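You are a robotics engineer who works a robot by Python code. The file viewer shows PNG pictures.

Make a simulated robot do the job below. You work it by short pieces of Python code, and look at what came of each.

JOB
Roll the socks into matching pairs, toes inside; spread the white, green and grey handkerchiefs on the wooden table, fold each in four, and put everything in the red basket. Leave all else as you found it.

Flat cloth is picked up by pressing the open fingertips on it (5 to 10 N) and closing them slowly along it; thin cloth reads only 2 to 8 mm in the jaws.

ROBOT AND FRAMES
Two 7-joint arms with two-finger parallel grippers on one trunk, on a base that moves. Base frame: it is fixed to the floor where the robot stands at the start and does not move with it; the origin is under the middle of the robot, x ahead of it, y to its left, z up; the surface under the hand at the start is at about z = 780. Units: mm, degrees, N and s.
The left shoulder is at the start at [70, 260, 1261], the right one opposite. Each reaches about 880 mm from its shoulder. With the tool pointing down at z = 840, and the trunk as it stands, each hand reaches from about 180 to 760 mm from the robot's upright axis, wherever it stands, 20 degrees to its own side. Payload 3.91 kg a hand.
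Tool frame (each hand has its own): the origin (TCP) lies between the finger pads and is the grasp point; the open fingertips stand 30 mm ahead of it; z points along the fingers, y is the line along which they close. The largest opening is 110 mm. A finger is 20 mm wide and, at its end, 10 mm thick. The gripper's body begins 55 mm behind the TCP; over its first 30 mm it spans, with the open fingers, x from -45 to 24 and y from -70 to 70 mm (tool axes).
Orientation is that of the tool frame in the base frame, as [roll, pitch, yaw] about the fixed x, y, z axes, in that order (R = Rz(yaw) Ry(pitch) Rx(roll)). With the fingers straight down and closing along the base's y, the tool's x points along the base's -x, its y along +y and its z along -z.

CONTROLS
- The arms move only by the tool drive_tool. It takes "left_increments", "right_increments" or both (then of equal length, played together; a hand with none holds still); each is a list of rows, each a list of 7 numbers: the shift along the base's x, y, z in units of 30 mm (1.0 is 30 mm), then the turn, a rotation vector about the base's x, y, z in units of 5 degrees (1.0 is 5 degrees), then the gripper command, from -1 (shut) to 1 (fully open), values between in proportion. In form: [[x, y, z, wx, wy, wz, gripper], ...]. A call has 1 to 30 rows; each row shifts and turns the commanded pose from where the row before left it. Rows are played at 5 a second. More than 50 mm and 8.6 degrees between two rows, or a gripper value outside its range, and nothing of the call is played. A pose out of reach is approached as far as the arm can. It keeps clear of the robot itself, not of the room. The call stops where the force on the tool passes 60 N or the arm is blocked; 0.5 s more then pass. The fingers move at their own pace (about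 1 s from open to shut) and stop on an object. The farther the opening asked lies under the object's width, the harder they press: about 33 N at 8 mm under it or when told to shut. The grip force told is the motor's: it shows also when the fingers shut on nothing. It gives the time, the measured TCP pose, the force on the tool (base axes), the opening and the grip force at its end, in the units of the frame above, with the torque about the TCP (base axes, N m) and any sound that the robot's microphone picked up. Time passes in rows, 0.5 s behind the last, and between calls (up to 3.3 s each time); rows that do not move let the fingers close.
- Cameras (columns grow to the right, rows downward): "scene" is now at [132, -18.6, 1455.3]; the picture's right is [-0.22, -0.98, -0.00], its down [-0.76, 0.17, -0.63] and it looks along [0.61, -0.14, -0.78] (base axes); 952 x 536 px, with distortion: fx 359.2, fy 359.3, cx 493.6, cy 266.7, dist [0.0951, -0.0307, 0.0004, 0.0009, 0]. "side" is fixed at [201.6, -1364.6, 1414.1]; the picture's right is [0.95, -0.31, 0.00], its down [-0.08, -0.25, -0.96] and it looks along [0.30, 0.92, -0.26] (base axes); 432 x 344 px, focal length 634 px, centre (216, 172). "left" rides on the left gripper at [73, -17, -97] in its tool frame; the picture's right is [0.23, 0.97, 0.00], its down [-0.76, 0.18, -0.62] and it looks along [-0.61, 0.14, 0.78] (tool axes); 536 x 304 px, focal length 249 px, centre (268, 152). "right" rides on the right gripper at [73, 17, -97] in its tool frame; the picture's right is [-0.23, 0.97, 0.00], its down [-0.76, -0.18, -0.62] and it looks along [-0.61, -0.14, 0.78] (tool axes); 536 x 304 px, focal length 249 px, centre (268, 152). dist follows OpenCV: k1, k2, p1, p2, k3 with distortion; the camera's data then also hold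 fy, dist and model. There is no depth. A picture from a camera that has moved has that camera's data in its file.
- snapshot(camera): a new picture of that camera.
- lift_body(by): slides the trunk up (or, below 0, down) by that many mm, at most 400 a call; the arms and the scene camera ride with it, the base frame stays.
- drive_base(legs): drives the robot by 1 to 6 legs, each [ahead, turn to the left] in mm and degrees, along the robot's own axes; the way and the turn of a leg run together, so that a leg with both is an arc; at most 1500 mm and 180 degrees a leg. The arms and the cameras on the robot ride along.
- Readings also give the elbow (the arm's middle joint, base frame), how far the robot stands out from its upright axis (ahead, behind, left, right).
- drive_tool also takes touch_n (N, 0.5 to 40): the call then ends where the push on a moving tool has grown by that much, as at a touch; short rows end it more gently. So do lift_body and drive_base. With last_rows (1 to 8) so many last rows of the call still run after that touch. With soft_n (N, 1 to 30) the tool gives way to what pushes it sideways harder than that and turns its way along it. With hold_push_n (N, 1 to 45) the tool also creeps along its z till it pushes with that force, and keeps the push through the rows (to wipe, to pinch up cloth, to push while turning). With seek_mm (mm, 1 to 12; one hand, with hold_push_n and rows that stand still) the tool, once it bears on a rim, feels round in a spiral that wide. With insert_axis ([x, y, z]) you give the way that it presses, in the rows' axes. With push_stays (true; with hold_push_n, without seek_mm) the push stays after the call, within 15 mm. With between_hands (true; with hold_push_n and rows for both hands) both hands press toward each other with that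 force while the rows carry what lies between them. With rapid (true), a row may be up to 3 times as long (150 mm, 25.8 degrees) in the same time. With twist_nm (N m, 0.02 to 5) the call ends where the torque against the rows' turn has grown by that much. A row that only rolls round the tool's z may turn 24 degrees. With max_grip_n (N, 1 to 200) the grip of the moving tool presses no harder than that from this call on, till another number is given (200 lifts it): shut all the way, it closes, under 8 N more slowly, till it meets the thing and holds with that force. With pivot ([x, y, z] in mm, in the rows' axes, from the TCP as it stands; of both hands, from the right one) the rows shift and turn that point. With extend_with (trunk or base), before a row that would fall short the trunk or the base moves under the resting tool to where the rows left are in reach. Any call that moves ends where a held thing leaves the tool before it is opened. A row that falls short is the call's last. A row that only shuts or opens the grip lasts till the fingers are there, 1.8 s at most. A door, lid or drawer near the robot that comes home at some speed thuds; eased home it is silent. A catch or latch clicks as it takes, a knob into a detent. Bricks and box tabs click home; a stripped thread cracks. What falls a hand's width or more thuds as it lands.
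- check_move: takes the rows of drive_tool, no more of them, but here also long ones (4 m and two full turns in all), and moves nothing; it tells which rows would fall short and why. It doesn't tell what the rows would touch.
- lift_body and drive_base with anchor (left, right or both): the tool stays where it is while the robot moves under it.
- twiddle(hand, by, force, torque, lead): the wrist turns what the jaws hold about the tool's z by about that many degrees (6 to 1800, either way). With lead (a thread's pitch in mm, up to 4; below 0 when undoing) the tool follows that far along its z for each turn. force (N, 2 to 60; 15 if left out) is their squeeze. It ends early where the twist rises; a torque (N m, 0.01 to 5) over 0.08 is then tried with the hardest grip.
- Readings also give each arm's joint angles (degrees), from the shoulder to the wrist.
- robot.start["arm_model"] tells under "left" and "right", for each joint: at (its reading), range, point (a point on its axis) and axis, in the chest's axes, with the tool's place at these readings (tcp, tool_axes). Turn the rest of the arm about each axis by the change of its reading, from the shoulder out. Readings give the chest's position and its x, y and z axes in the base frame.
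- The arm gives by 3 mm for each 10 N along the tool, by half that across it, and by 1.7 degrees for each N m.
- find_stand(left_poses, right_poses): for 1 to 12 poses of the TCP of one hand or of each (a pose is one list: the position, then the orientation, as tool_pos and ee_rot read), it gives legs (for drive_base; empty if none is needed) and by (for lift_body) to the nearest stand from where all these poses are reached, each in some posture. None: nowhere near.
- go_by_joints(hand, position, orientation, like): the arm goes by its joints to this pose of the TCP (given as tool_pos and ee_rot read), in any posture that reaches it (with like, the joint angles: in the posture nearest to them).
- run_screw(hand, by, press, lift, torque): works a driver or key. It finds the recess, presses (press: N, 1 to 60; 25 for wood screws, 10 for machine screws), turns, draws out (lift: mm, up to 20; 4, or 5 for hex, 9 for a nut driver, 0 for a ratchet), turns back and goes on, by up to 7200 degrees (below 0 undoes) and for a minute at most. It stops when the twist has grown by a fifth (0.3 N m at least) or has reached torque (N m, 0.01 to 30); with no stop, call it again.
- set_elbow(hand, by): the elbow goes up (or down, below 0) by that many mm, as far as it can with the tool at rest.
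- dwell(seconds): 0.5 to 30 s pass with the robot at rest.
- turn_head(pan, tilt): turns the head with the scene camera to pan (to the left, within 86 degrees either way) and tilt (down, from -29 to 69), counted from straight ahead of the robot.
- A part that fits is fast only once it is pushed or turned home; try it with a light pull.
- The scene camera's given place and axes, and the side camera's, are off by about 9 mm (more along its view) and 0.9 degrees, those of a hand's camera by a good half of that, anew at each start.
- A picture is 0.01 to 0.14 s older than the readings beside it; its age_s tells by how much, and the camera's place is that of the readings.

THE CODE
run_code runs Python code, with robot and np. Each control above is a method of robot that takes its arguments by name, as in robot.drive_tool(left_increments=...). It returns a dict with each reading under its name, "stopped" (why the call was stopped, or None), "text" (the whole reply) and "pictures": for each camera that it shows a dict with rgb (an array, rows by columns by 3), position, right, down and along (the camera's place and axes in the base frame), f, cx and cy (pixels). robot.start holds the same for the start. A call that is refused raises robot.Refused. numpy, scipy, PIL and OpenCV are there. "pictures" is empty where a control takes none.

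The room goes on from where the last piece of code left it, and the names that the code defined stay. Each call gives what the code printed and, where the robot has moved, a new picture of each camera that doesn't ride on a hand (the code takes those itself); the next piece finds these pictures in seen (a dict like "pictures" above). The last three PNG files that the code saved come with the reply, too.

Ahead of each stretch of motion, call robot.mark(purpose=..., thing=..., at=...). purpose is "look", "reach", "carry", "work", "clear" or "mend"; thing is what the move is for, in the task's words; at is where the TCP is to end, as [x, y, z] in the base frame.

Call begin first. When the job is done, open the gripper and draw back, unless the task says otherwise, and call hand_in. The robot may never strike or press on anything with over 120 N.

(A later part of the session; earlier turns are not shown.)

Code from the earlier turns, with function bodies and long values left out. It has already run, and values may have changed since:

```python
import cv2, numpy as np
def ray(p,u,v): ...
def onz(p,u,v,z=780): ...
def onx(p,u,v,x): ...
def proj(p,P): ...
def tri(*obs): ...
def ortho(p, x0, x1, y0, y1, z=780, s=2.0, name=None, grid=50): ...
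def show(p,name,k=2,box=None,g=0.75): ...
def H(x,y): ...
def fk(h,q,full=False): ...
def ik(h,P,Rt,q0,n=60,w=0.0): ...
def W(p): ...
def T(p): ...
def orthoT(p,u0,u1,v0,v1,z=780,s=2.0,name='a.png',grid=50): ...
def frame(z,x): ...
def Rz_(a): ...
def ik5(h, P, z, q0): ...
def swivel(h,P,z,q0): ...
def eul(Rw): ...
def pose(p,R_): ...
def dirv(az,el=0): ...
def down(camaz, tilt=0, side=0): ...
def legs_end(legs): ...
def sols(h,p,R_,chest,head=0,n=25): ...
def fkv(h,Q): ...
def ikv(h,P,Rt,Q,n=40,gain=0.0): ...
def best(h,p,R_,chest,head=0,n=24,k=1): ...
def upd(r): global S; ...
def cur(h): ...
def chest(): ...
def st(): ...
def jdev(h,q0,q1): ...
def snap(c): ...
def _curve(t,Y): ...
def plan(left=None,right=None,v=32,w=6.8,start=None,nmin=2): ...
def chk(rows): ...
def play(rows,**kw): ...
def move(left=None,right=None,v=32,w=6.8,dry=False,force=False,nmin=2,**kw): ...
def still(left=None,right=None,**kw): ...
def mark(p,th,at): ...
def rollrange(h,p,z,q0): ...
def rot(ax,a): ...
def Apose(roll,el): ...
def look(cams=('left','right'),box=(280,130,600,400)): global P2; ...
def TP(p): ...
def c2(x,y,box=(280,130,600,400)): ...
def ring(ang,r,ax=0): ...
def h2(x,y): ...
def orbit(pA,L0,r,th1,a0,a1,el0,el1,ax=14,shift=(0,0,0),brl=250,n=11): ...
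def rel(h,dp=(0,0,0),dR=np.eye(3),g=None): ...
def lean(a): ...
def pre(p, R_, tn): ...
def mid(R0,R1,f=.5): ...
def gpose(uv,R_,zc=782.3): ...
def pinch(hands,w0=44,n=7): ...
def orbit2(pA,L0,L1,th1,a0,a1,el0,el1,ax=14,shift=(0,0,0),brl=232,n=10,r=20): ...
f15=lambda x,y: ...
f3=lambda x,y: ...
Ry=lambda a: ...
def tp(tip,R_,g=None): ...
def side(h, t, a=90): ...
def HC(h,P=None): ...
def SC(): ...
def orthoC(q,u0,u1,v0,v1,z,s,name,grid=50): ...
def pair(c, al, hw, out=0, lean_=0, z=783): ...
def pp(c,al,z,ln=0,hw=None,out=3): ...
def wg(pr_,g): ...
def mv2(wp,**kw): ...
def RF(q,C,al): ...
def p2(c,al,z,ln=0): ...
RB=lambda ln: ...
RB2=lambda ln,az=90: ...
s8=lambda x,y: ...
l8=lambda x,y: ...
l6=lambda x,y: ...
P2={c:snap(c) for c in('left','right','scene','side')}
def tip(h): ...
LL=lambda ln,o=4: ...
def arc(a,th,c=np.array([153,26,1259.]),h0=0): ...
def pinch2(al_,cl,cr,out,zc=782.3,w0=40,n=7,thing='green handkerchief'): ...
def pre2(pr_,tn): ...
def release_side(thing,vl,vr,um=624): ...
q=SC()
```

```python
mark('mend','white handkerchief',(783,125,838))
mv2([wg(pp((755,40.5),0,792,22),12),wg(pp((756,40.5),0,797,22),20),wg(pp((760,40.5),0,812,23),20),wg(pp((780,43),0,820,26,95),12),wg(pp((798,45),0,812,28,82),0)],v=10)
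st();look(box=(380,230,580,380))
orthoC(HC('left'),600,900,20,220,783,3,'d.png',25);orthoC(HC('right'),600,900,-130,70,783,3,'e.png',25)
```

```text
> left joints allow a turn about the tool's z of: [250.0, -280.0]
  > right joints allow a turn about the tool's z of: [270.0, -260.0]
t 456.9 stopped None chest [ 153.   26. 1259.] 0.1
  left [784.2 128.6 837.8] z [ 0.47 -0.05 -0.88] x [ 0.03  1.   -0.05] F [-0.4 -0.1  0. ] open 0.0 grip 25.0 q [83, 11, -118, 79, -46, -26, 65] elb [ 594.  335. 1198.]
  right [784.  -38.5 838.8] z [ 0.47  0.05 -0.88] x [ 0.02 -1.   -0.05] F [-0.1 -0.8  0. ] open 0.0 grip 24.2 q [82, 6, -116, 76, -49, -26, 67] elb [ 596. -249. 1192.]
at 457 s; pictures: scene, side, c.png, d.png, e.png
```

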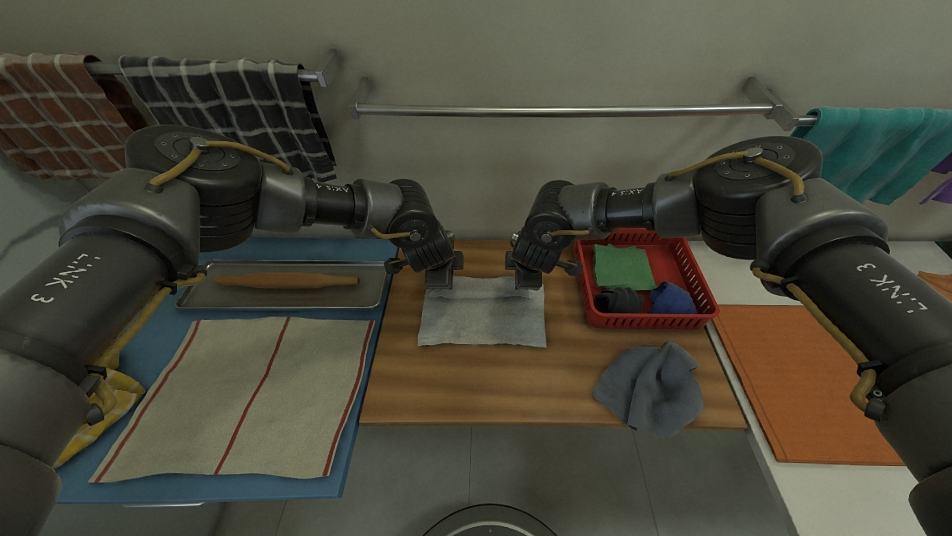

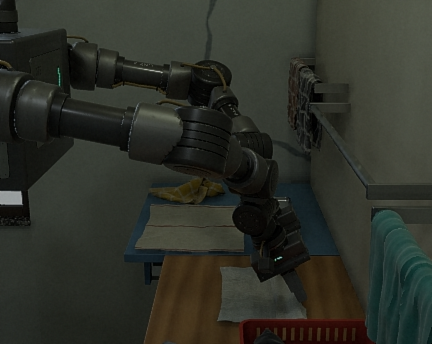

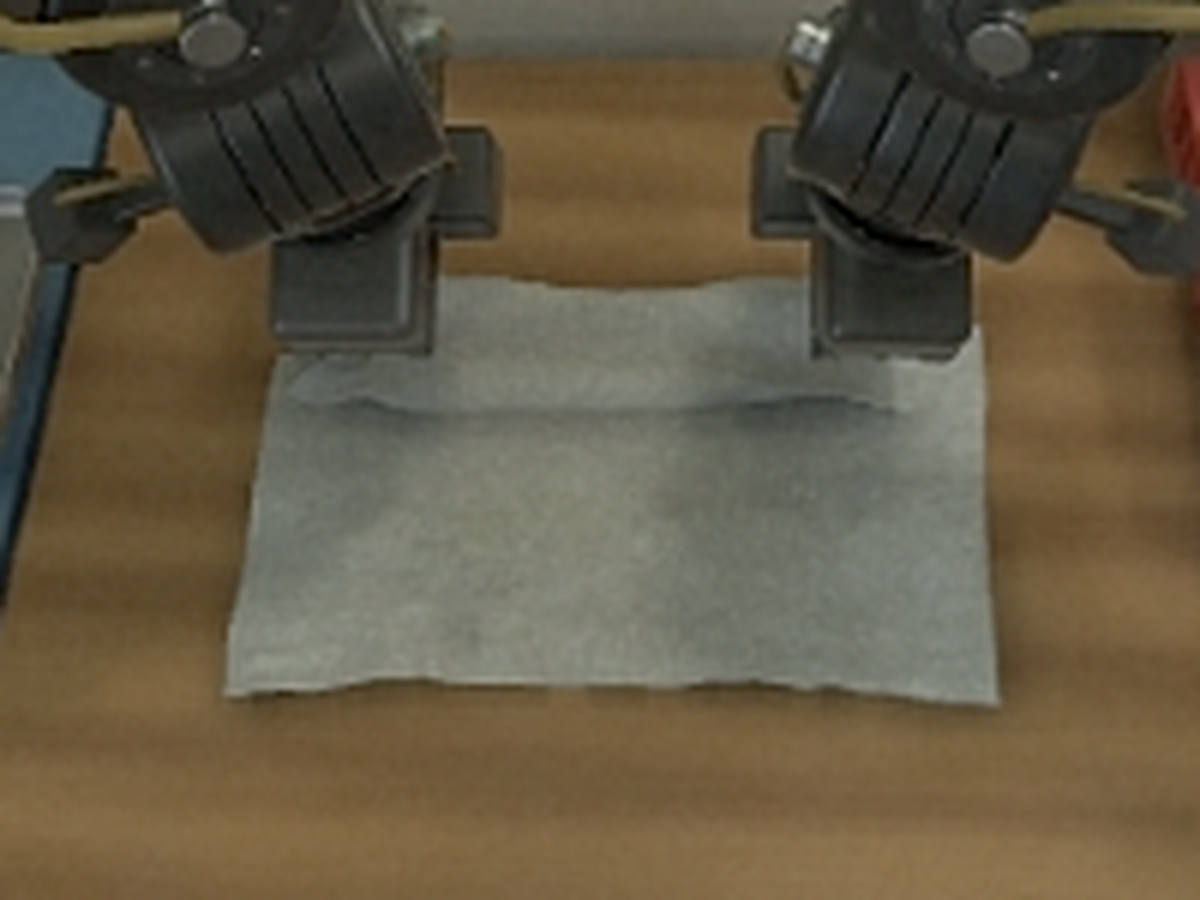

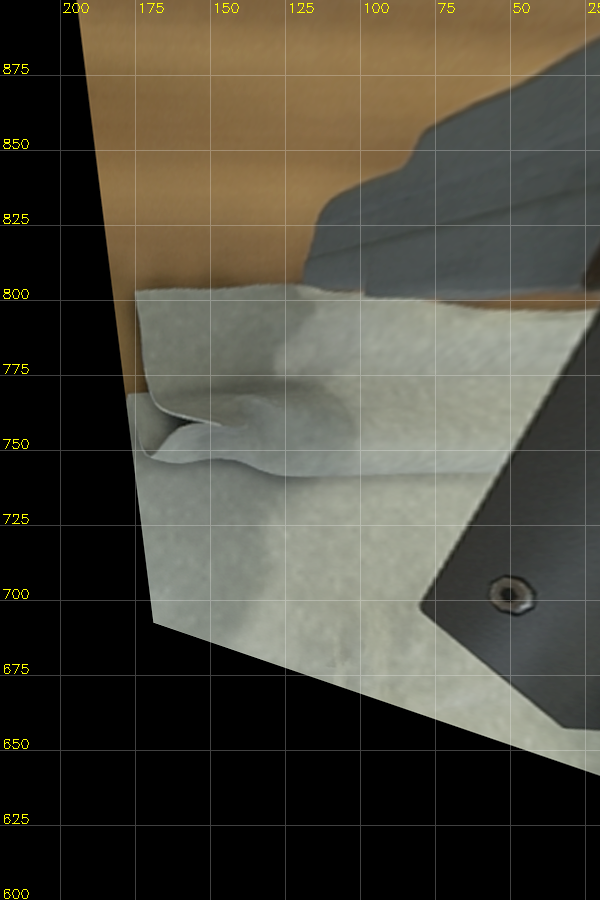

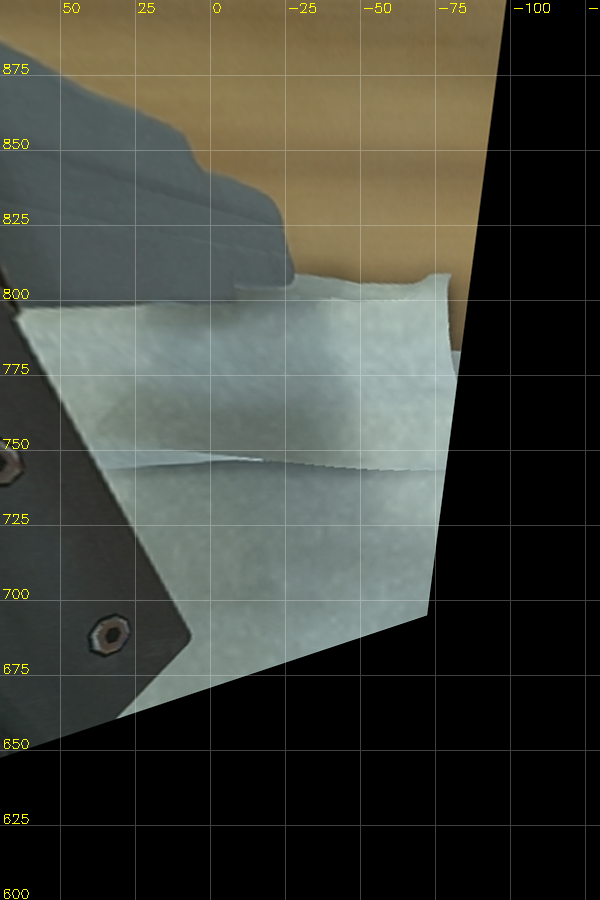

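```python
mark('mend','white handkerchief',(865,125,812))
def off(pr_,dl,dr):return (pr_[0][0]+np.array(dl,float),pr_[0][1],pr_[0][2]),(pr_[1][0]+np.array(dr,float),pr_[1][1],pr_[1][2])
a=off(pp((802,45),0,800,36,82),(0,0,0),(2,0,0));b=off(pp((800,45),0,787.5,38,82),(0,0,0),(2,0,0))
mv2([a,b],v=10);st()
pL,RL=cur('left');pR,RR=cur('right')
rows,tr=plan([(pL,RL,0),(pL+[80,0,0],RL,0)],[(pR,RR,0),(pR+[80,0,0],RR,0)],9,6.8)
print(chk(rows)); print({k:np.round(v,2) for k,v in rows.items()}['left_increments'])
look(box=None)
```

```text
> left joints allow a turn about the tool's z of: [250.0, -270.0]
  > right joints allow a turn about the tool's z of: [260.0, -260.0]
t 458.1 stopped None chest [ 152.   26. 1259.] 0.1
  left [780.8 128.2 811.6] z [ 0.61 -0.05 -0.79] x [ 0.03  1.   -0.04] F [-0.2 -0.3  0.1] open 0.0 grip 25.7 q [79, 12, -122, 82, -36, -40, 62] elb [ 587.  339. 1170.]
  right [783.7 -38.2 811. ] z [ 0.61  0.05 -0.79] x [ 0.03 -1.   -0.04] F [-0.5 -0.5  0.8] open 0.0 grip 24.1 q [78, 7, -120, 78, -39, -40, 64] elb [ 590. -251. 1165.]
every row is in reach
[[ 0.01 -0.    0.    0.    0.    0.   -1.  ]
 [ 0.11 -0.04  0.    0.    0.    0.   -1.  ]
 [ 0.23 -0.08  0.    0.    0.    0.   -1.  ]
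 [ 0.31 -0.11  0.    0.    0.    0.   -1.  ]
 [ 0.36 -0.13  0.    0.    0.    0.   -1.  ]
 [ 0.39 -0.14  0.    0.    0.    0.   -1.  ]
 [ 0.37 -0.13  0.    0.    0.    0.   -1.  ]
 [ 0.33 -0.12  0.    0.    0.    0.   -1.  ]
 [ 0.25 -0.09  0.    0.    0.    0.   -1.  ]
 [ 0.15 -0.05  0.    0.    0.    0.   -1.  ]]
at 458 s; pictures: scene, side, a.png, b.png
```

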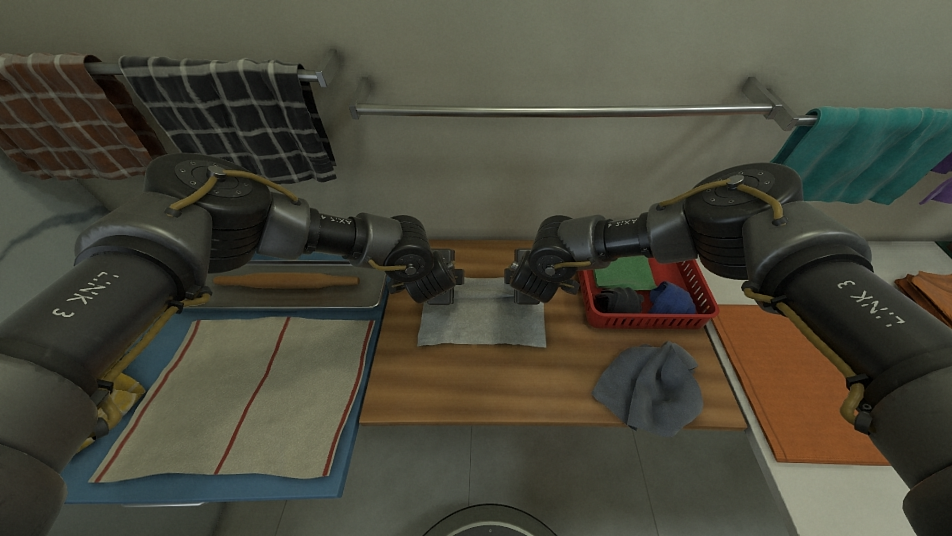

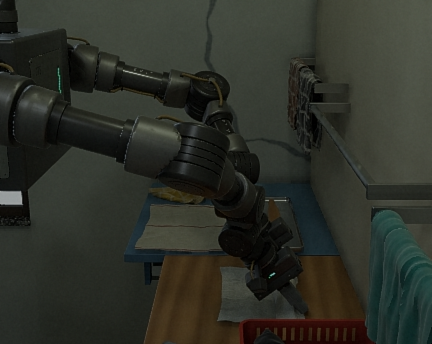

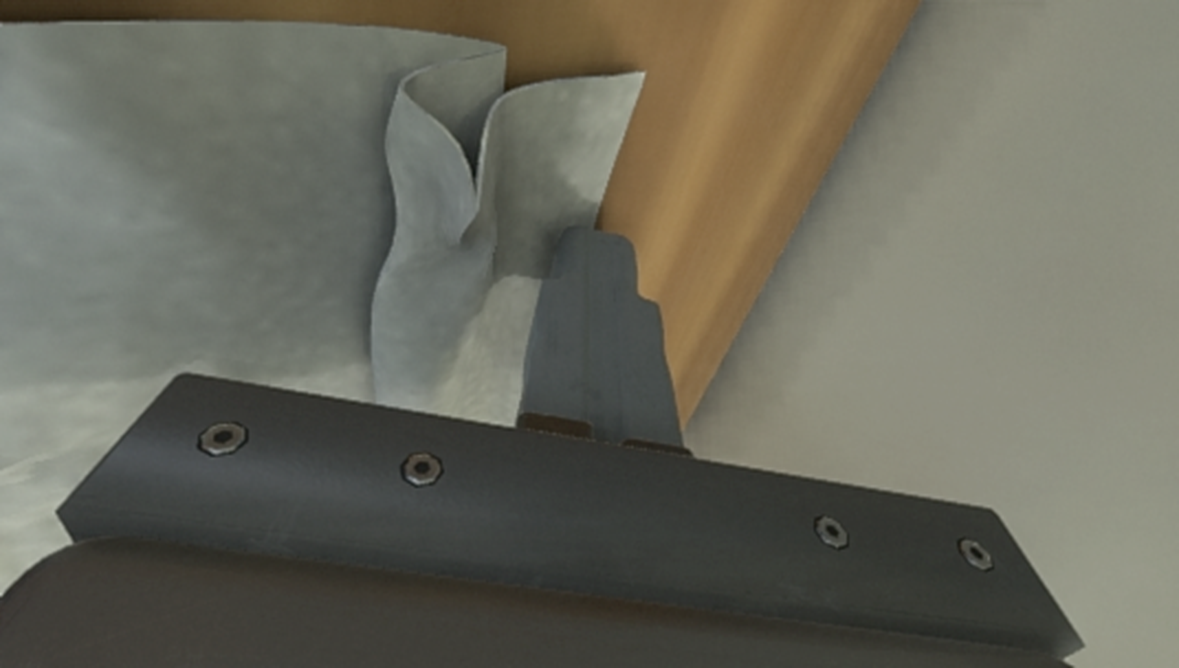

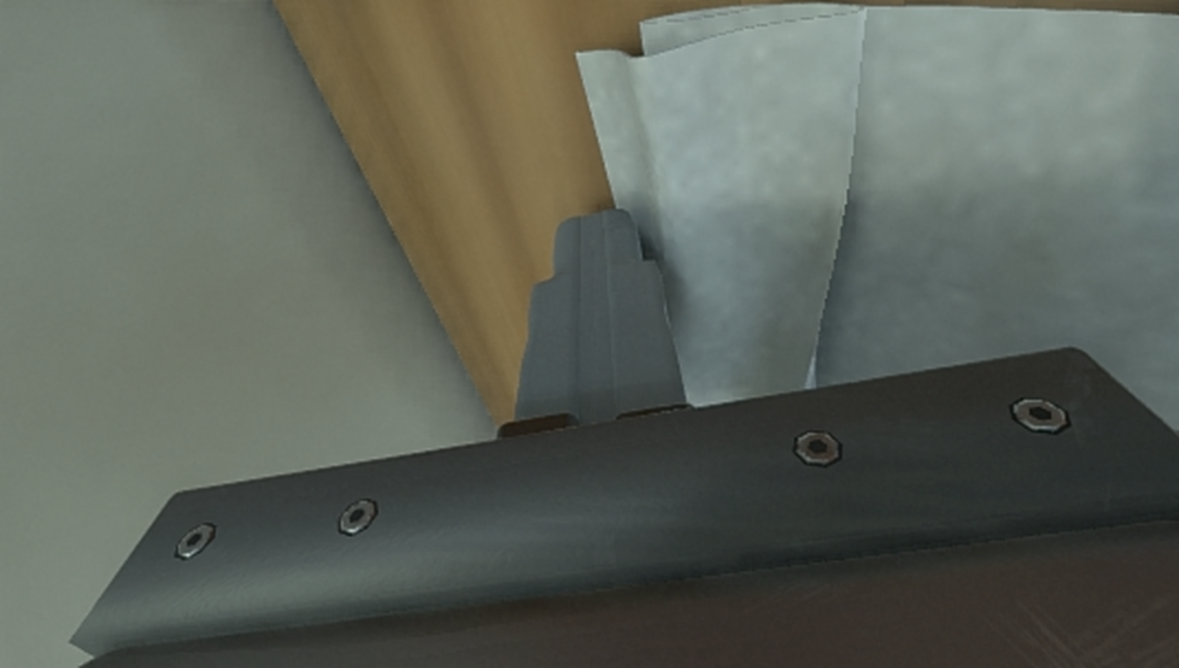

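```python
z3=np.array([[0,0,0,0,0,0,-1.]]*3)
rows={k:np.vstack([z3,v]) for k,v in rows.items()}
play(rows,hold_push_n=3);st();look(box=(380,230,580,380))
```

```text
> left joints allow a turn about the tool's z of: [240.0, -270.0]
  > right joints allow a turn about the tool's z of: [260.0, -250.0]
t 461.2 stopped None chest [ 153.   26. 1259.] 0.1
  left [860.6 128.3 811.8] z [ 0.61 -0.05 -0.79] x [ 0.03  1.   -0.04] F [-0.3 -0.4 -0.3] open 0.0 grip 25.6 q [77, 7, -120, 60, -32, -26, 52] elb [ 587.  305. 1160.]
  right [859.9 -38.7 815.5] z [ 0.61  0.05 -0.79] x [ 0.03 -1.   -0.04] F [-0.5 -0.5  0.3] open 0.0 grip 24.2 q [77, 2, -120, 57, -34, -26, 54] elb [ 589. -221. 1158.]
at 461 s; pictures: scene, side, a.png, b.png, c.png
```

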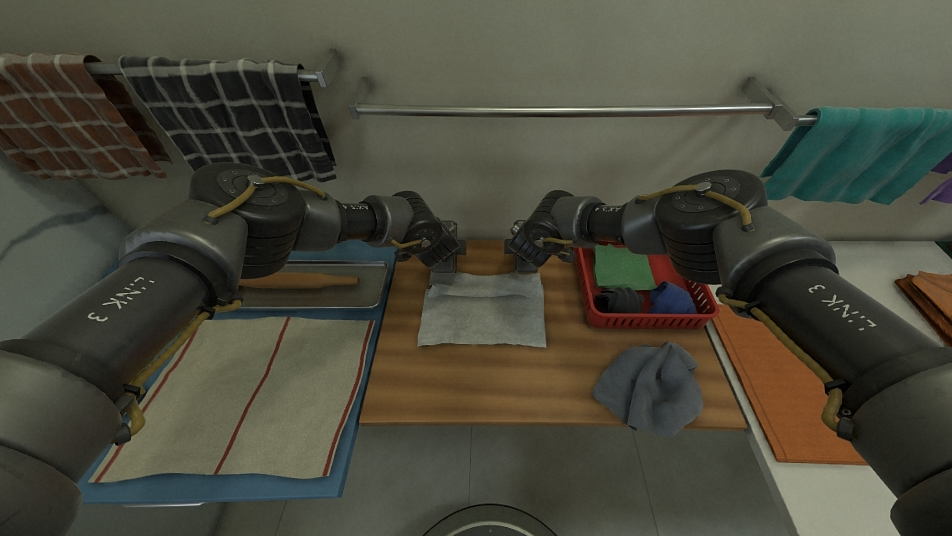

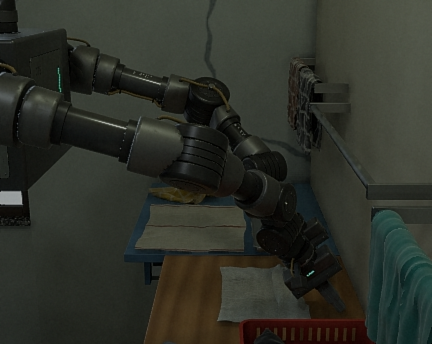

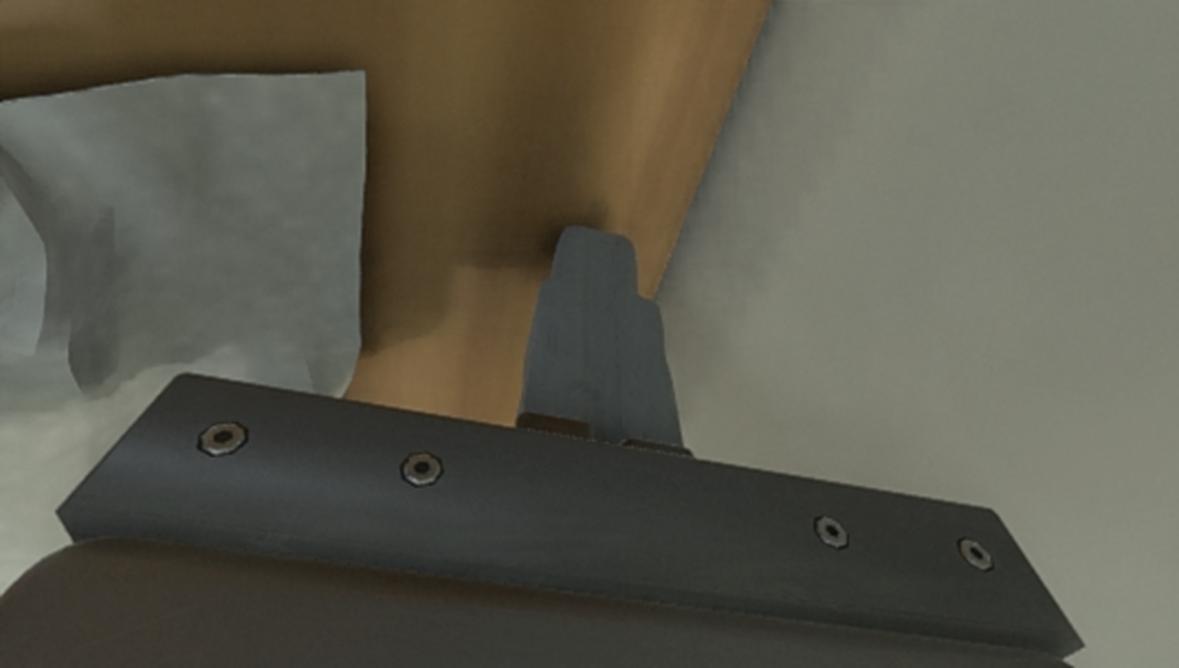

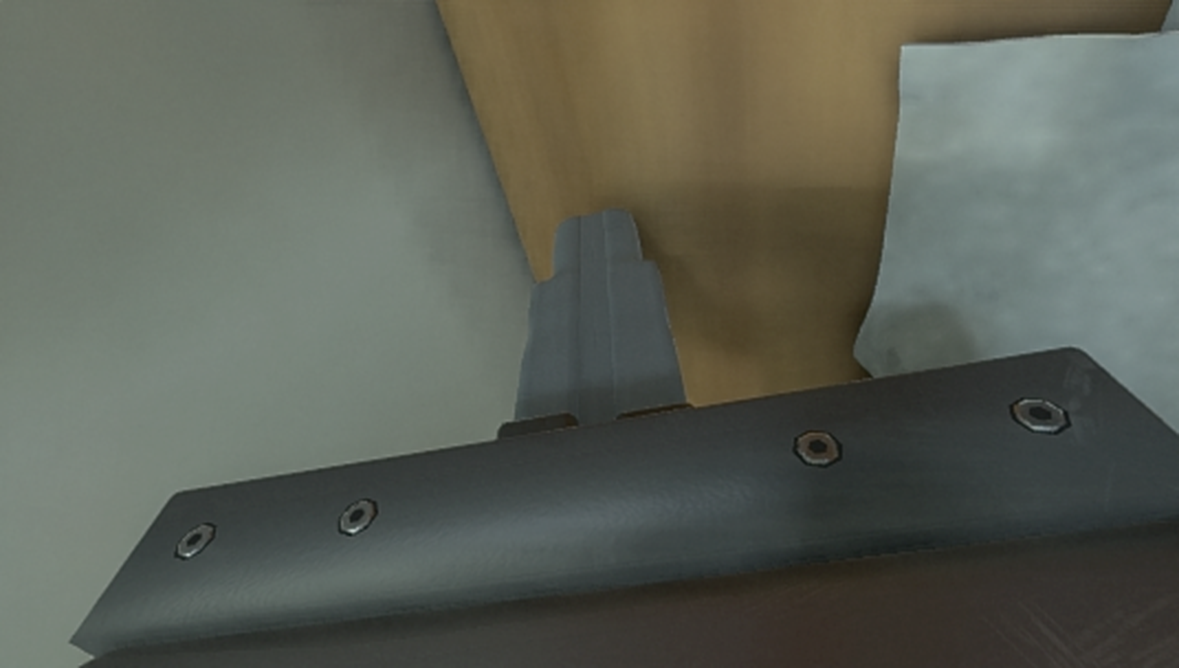

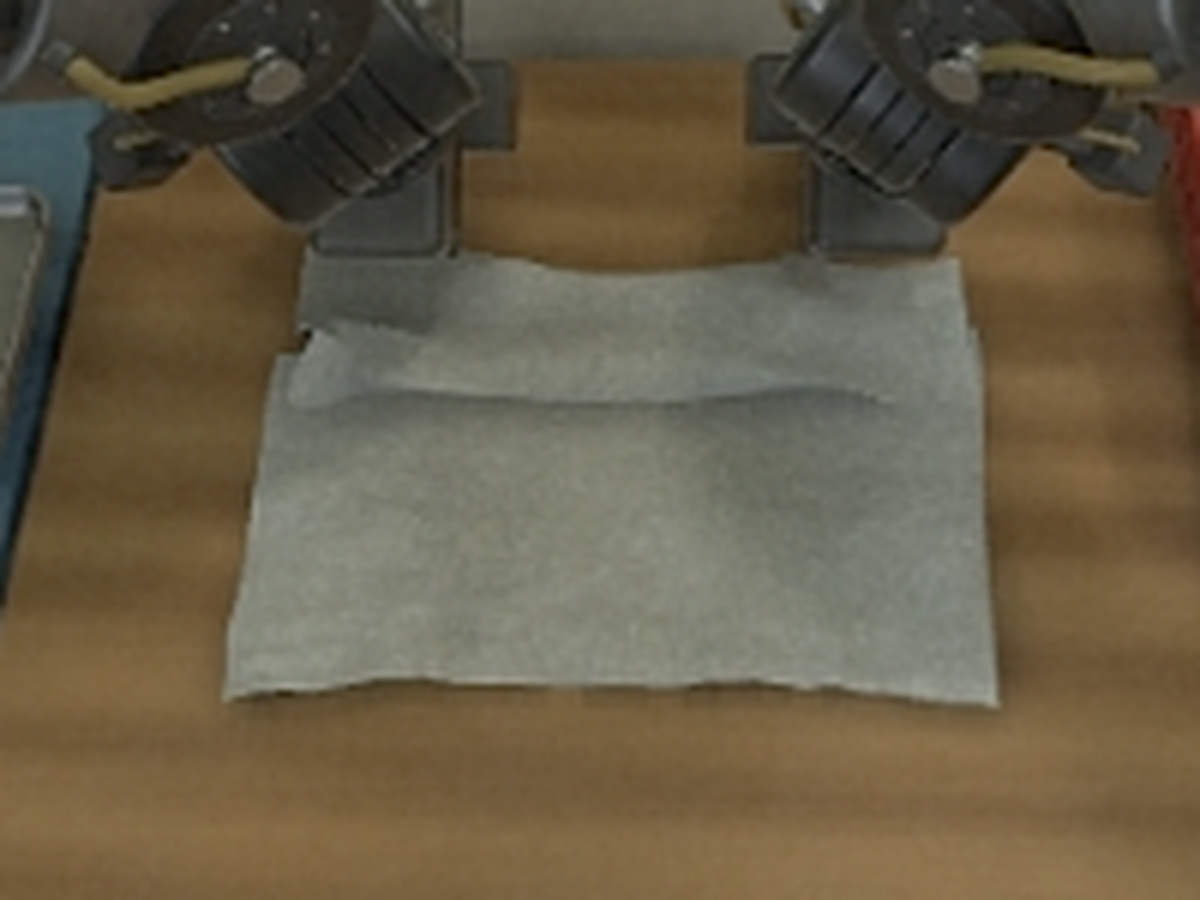

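```python
orthoC(HC('left'),700,900,20,220,783,4,'a.png',25);orthoC(HC('right'),700,900,-130,70,783,4,'b.png',25);orthoC(SC(),590,900,-130,220,784,3,'c.png',25)
```

```text
at 461 s; pictures: a.png, b.png, c.png
```

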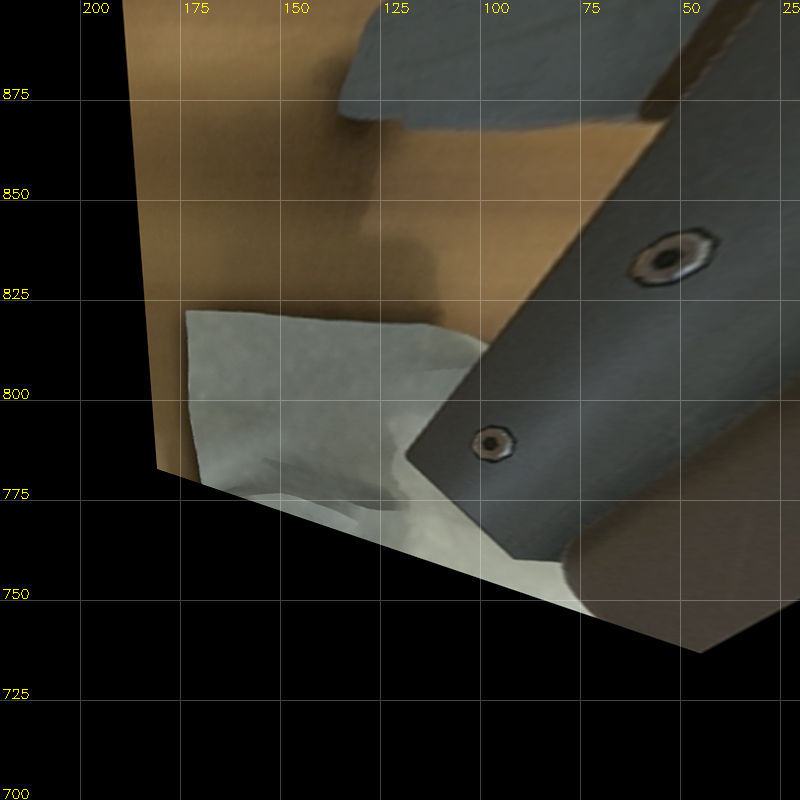

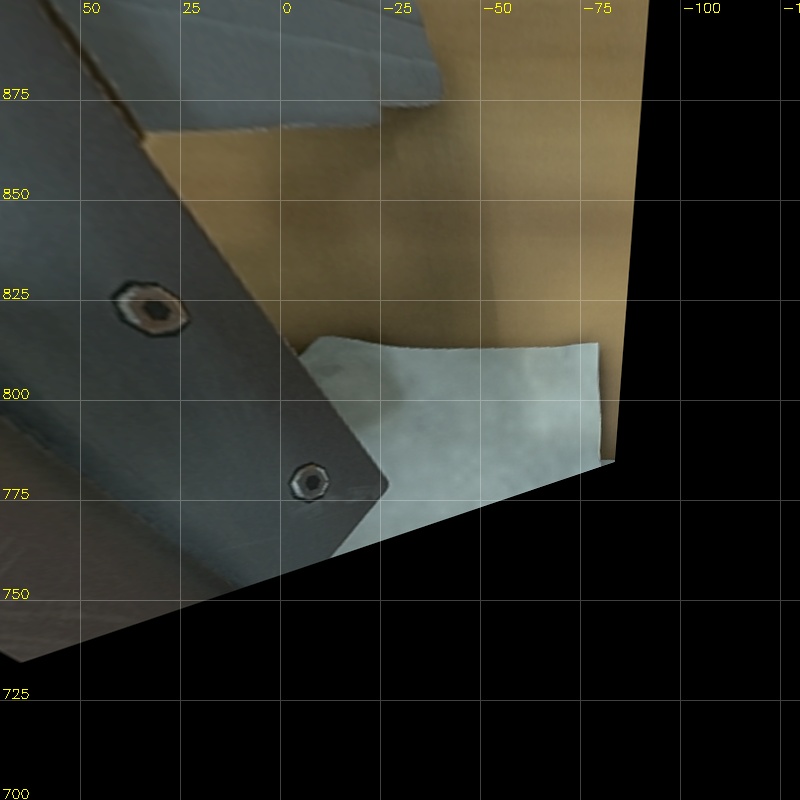

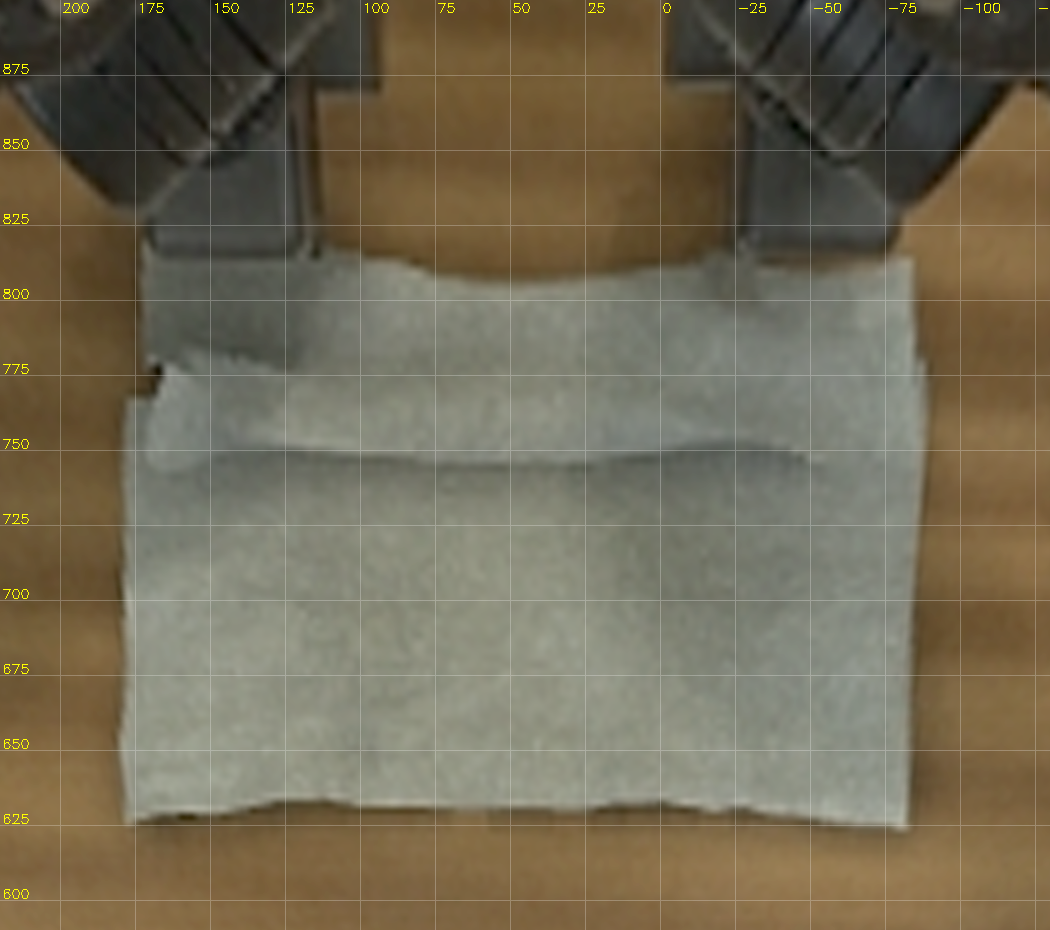

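```python
mark('mend','white handkerchief',(815,130,811))
o=lambda pr_:off(pr_,(3,0,0),(0,0,0))
mv2([pp((866,45),0,799,38,84),o(pp((825,45),0,807,37,86)),o(pp((806,45),0,799,36,88)),o(pp((803,45),0,787,36,88))],v=18);st()
pL,RL=cur('left');pR,RR=cur('right')
rows,tr=plan([(pL,RL,0),(pL+[26,0,0],RL,0)],[(pR,RR,0),(pR+[26,0,0],RR,0)],6,6.8)
rows={k:np.vstack([z3,v]) for k,v in rows.items()}
play(rows,hold_push_n=7,push_stays=True);st();look(box=(380,230,580,380))
```

```text
> left joints allow a turn about the tool's z of: [250.0, -270.0]
  > right joints allow a turn about the tool's z of: [260.0, -250.0]
t 463.1 stopped None chest [ 152.   26. 1259.] 0.1
  left [788.4 134.6 811.6] z [ 0.59 -0.05 -0.81] x [ 0.03  1.   -0.05] F [-0.3  0.1  0.8] open 0.0 grip 25.6 q [78, 13, -120, 80, -36, -37, 60] elb [ 586.  345. 1169.]
  right [784.9 -45.2 811.8] z [ 0.59  0.06 -0.8 ] x [ 0.03 -1.   -0.05] F [-0.8 -0.3  0.3] open 0.0 grip 24.0 q [78, 8, -119, 78, -40, -38, 63] elb [ 589. -261. 1164.]
  > left joints allow a turn about the tool's z of: [250.0, -270.0]
  > right joints allow a turn about the tool's z of: [260.0, -250.0]
t 465.3 stopped None chest [ 153.   26. 1259.] 0.1
  left [813.4 134.7 812.7] z [ 0.59 -0.06 -0.81] x [ 0.03  1.   -0.05] F [-0.2  0.  -0.1] open 0.0 grip 25.8 q [78, 12, -119, 74, -35, -33, 57] elb [ 587.  337. 1168.]
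  right [810.2 -44.6 812.1] z [ 0.59  0.06 -0.8 ] x [ 0.03 -1.   -0.05] F [-0.5 -0.3  0.4] open 0.0 grip 24.4 q [78, 7, -118, 71, -38, -34, 59] elb [ 590. -252. 1163.]
at 465 s; pictures: scene, side, a.png, b.png, c.png
```

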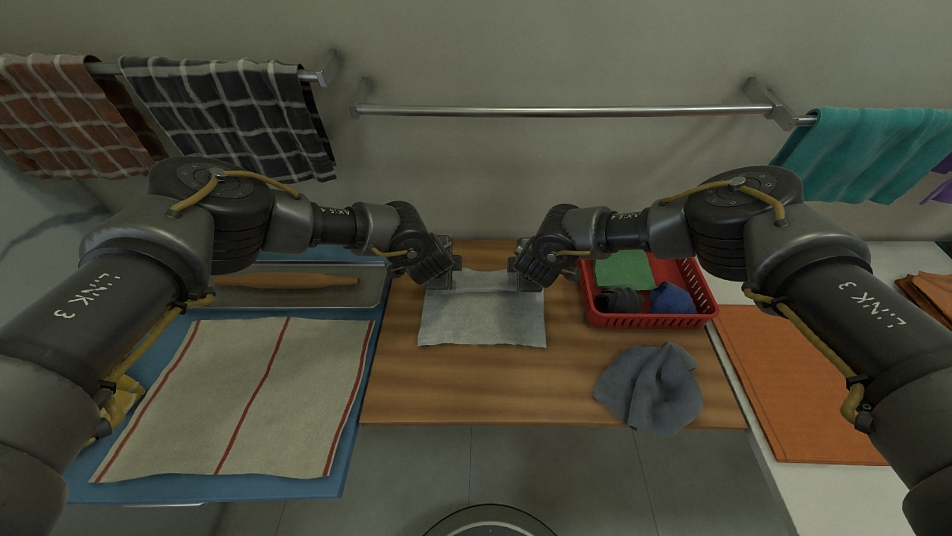

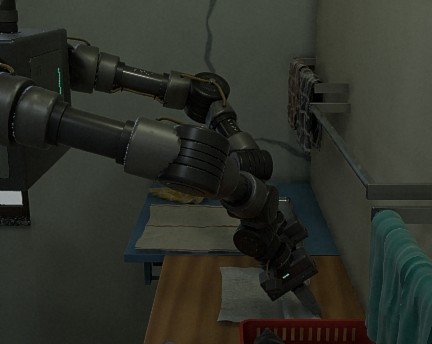

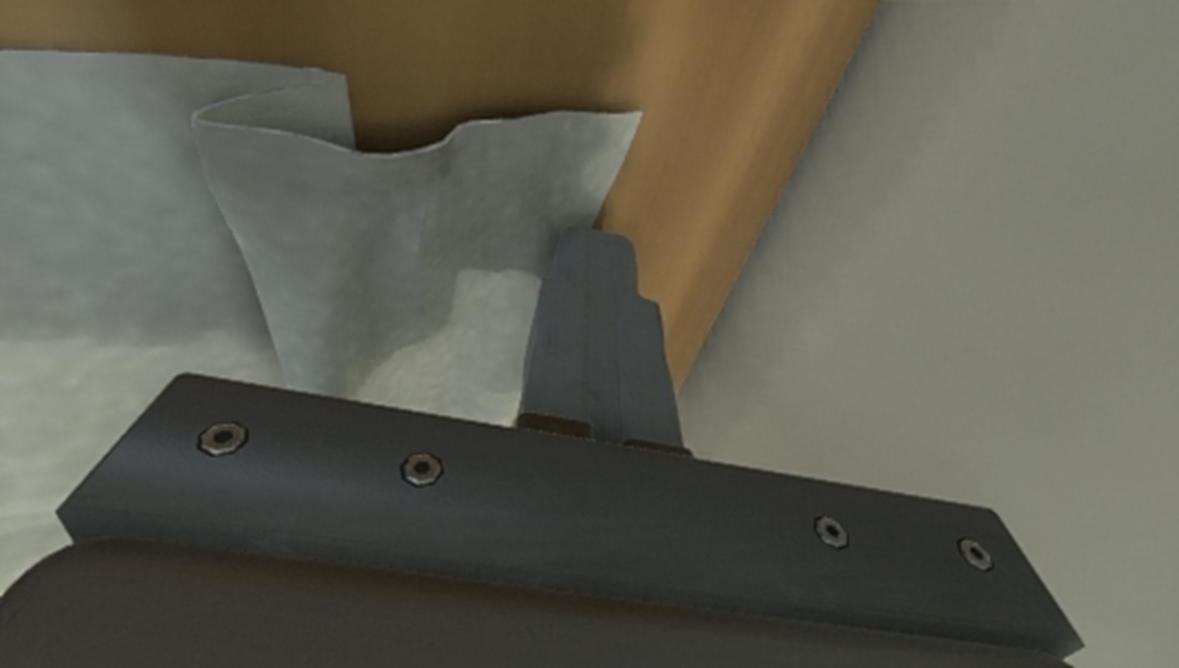

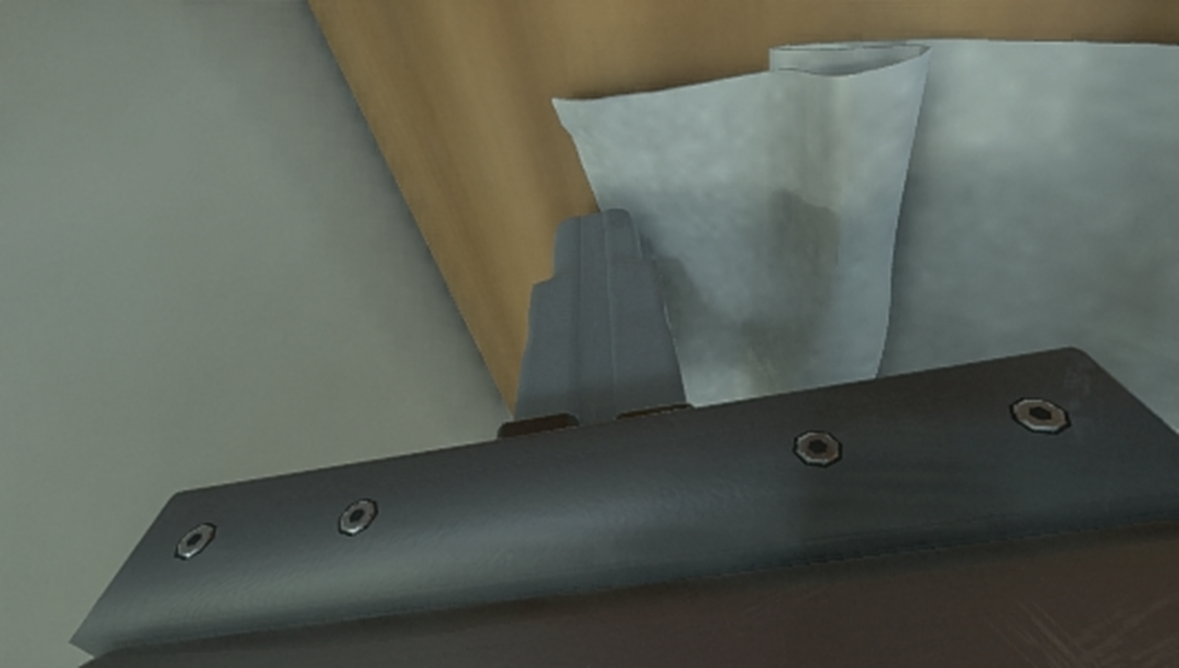

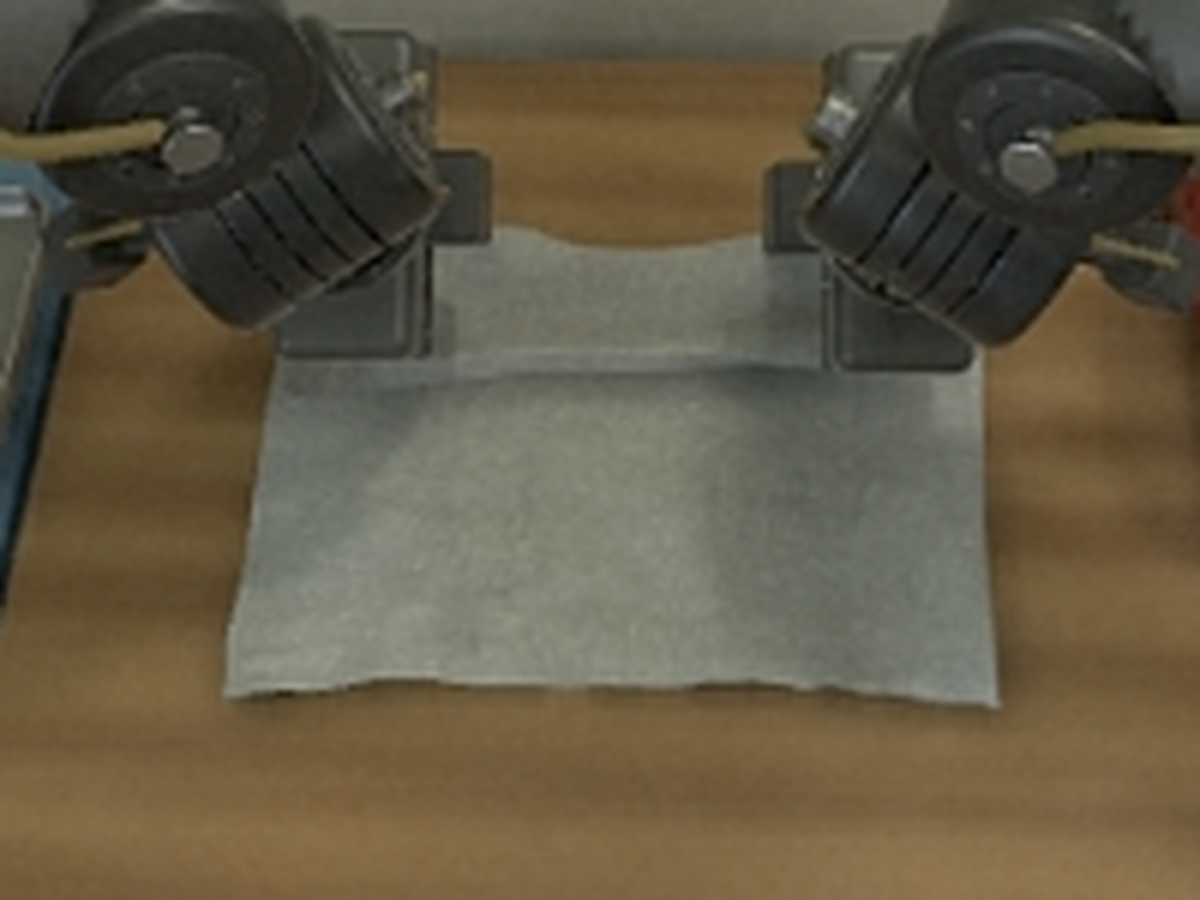

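```python
pL,RL=cur('left');pR,RR=cur('right')
move(left=[(pL+[-3,0,0.5],RL,0),(pL+[-5,0,-2.6],RL,0)],right=[(pR+[-3,0,0.5],RR,0),(pR+[-5,0,-2.3],RR,0)],v=4);st();print(tip('left'),tip('right'))
```

```text
> left joints allow a turn about the tool's z of: [250.0, -270.0]
  > right joints allow a turn about the tool's z of: [260.0, -250.0]
t 466.1 stopped None chest [ 152.   26. 1259.] 0.1
  left [808.5 134.3 811.5] z [ 0.59 -0.06 -0.8 ] x [ 0.03  1.   -0.05] F [0.4 0.  2.1] open 0.0 grip 25.7 q [78, 12, -119, 75, -35, -34, 57] elb [ 586.  339. 1166.]
  right [806.1 -44.8 811. ] z [ 0.59  0.06 -0.8 ] x [ 0.03 -1.   -0.05] F [ 0.2 -0.5  2.2] open 0.0 grip 23.9 q [77, 7, -118, 72, -38, -35, 59] elb [ 590. -253. 1161.]
[826.25997246 132.61449632 787.37999206] [823.97047055 -43.1278791  786.94026908]
at 466 s; pictures: scene, side
```

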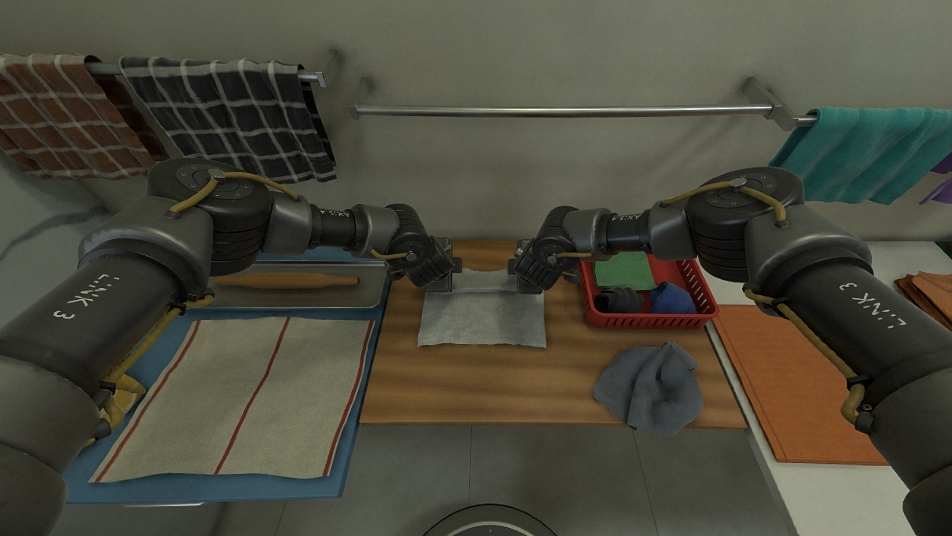

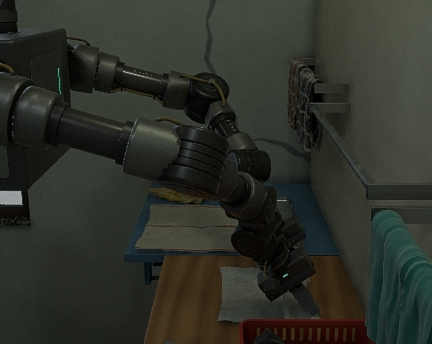

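```python
mark('mend','white handkerchief',(870,134,811))
pL,RL=cur('left');pR,RR=cur('right')
rows,tr=plan([(pL,RL,0),(pL+[62,0,0],RL,0)],[(pR,RR,0),(pR+[62,0,0],RR,0)],7,6.8)
rows={k:np.vstack([[[0,0,-1.5/30,0,0,0,-1]],v]) for k,v in rows.items()}
play(rows);st();look(box=(380,230,580,380))
```

```text
> left joints allow a turn about the tool's z of: [240.0, -270.0]
  > right joints allow a turn about the tool's z of: [260.0, -240.0]
t 468.7 stopped None chest [ 151.   26. 1259.] 0.1
  left [869.7 135.4 811.3] z [ 0.59 -0.05 -0.8 ] x [ 0.03  1.   -0.05] F [-1.7  0.   5.6] open 0.0 grip 26.0 q [76, 7, -118, 56, -32, -22, 49] elb [ 587.  304. 1155.]
  right [866.5 -44.  811.1] z [ 0.59  0.06 -0.8 ] x [ 0.03 -1.   -0.05] F [-1.2 -0.4  3.7] open 0.0 grip 24.5 q [76, 2, -118, 53, -34, -23, 50] elb [ 587. -219. 1151.]
at 469 s; pictures: scene, side, a.png, b.png, c.png
```

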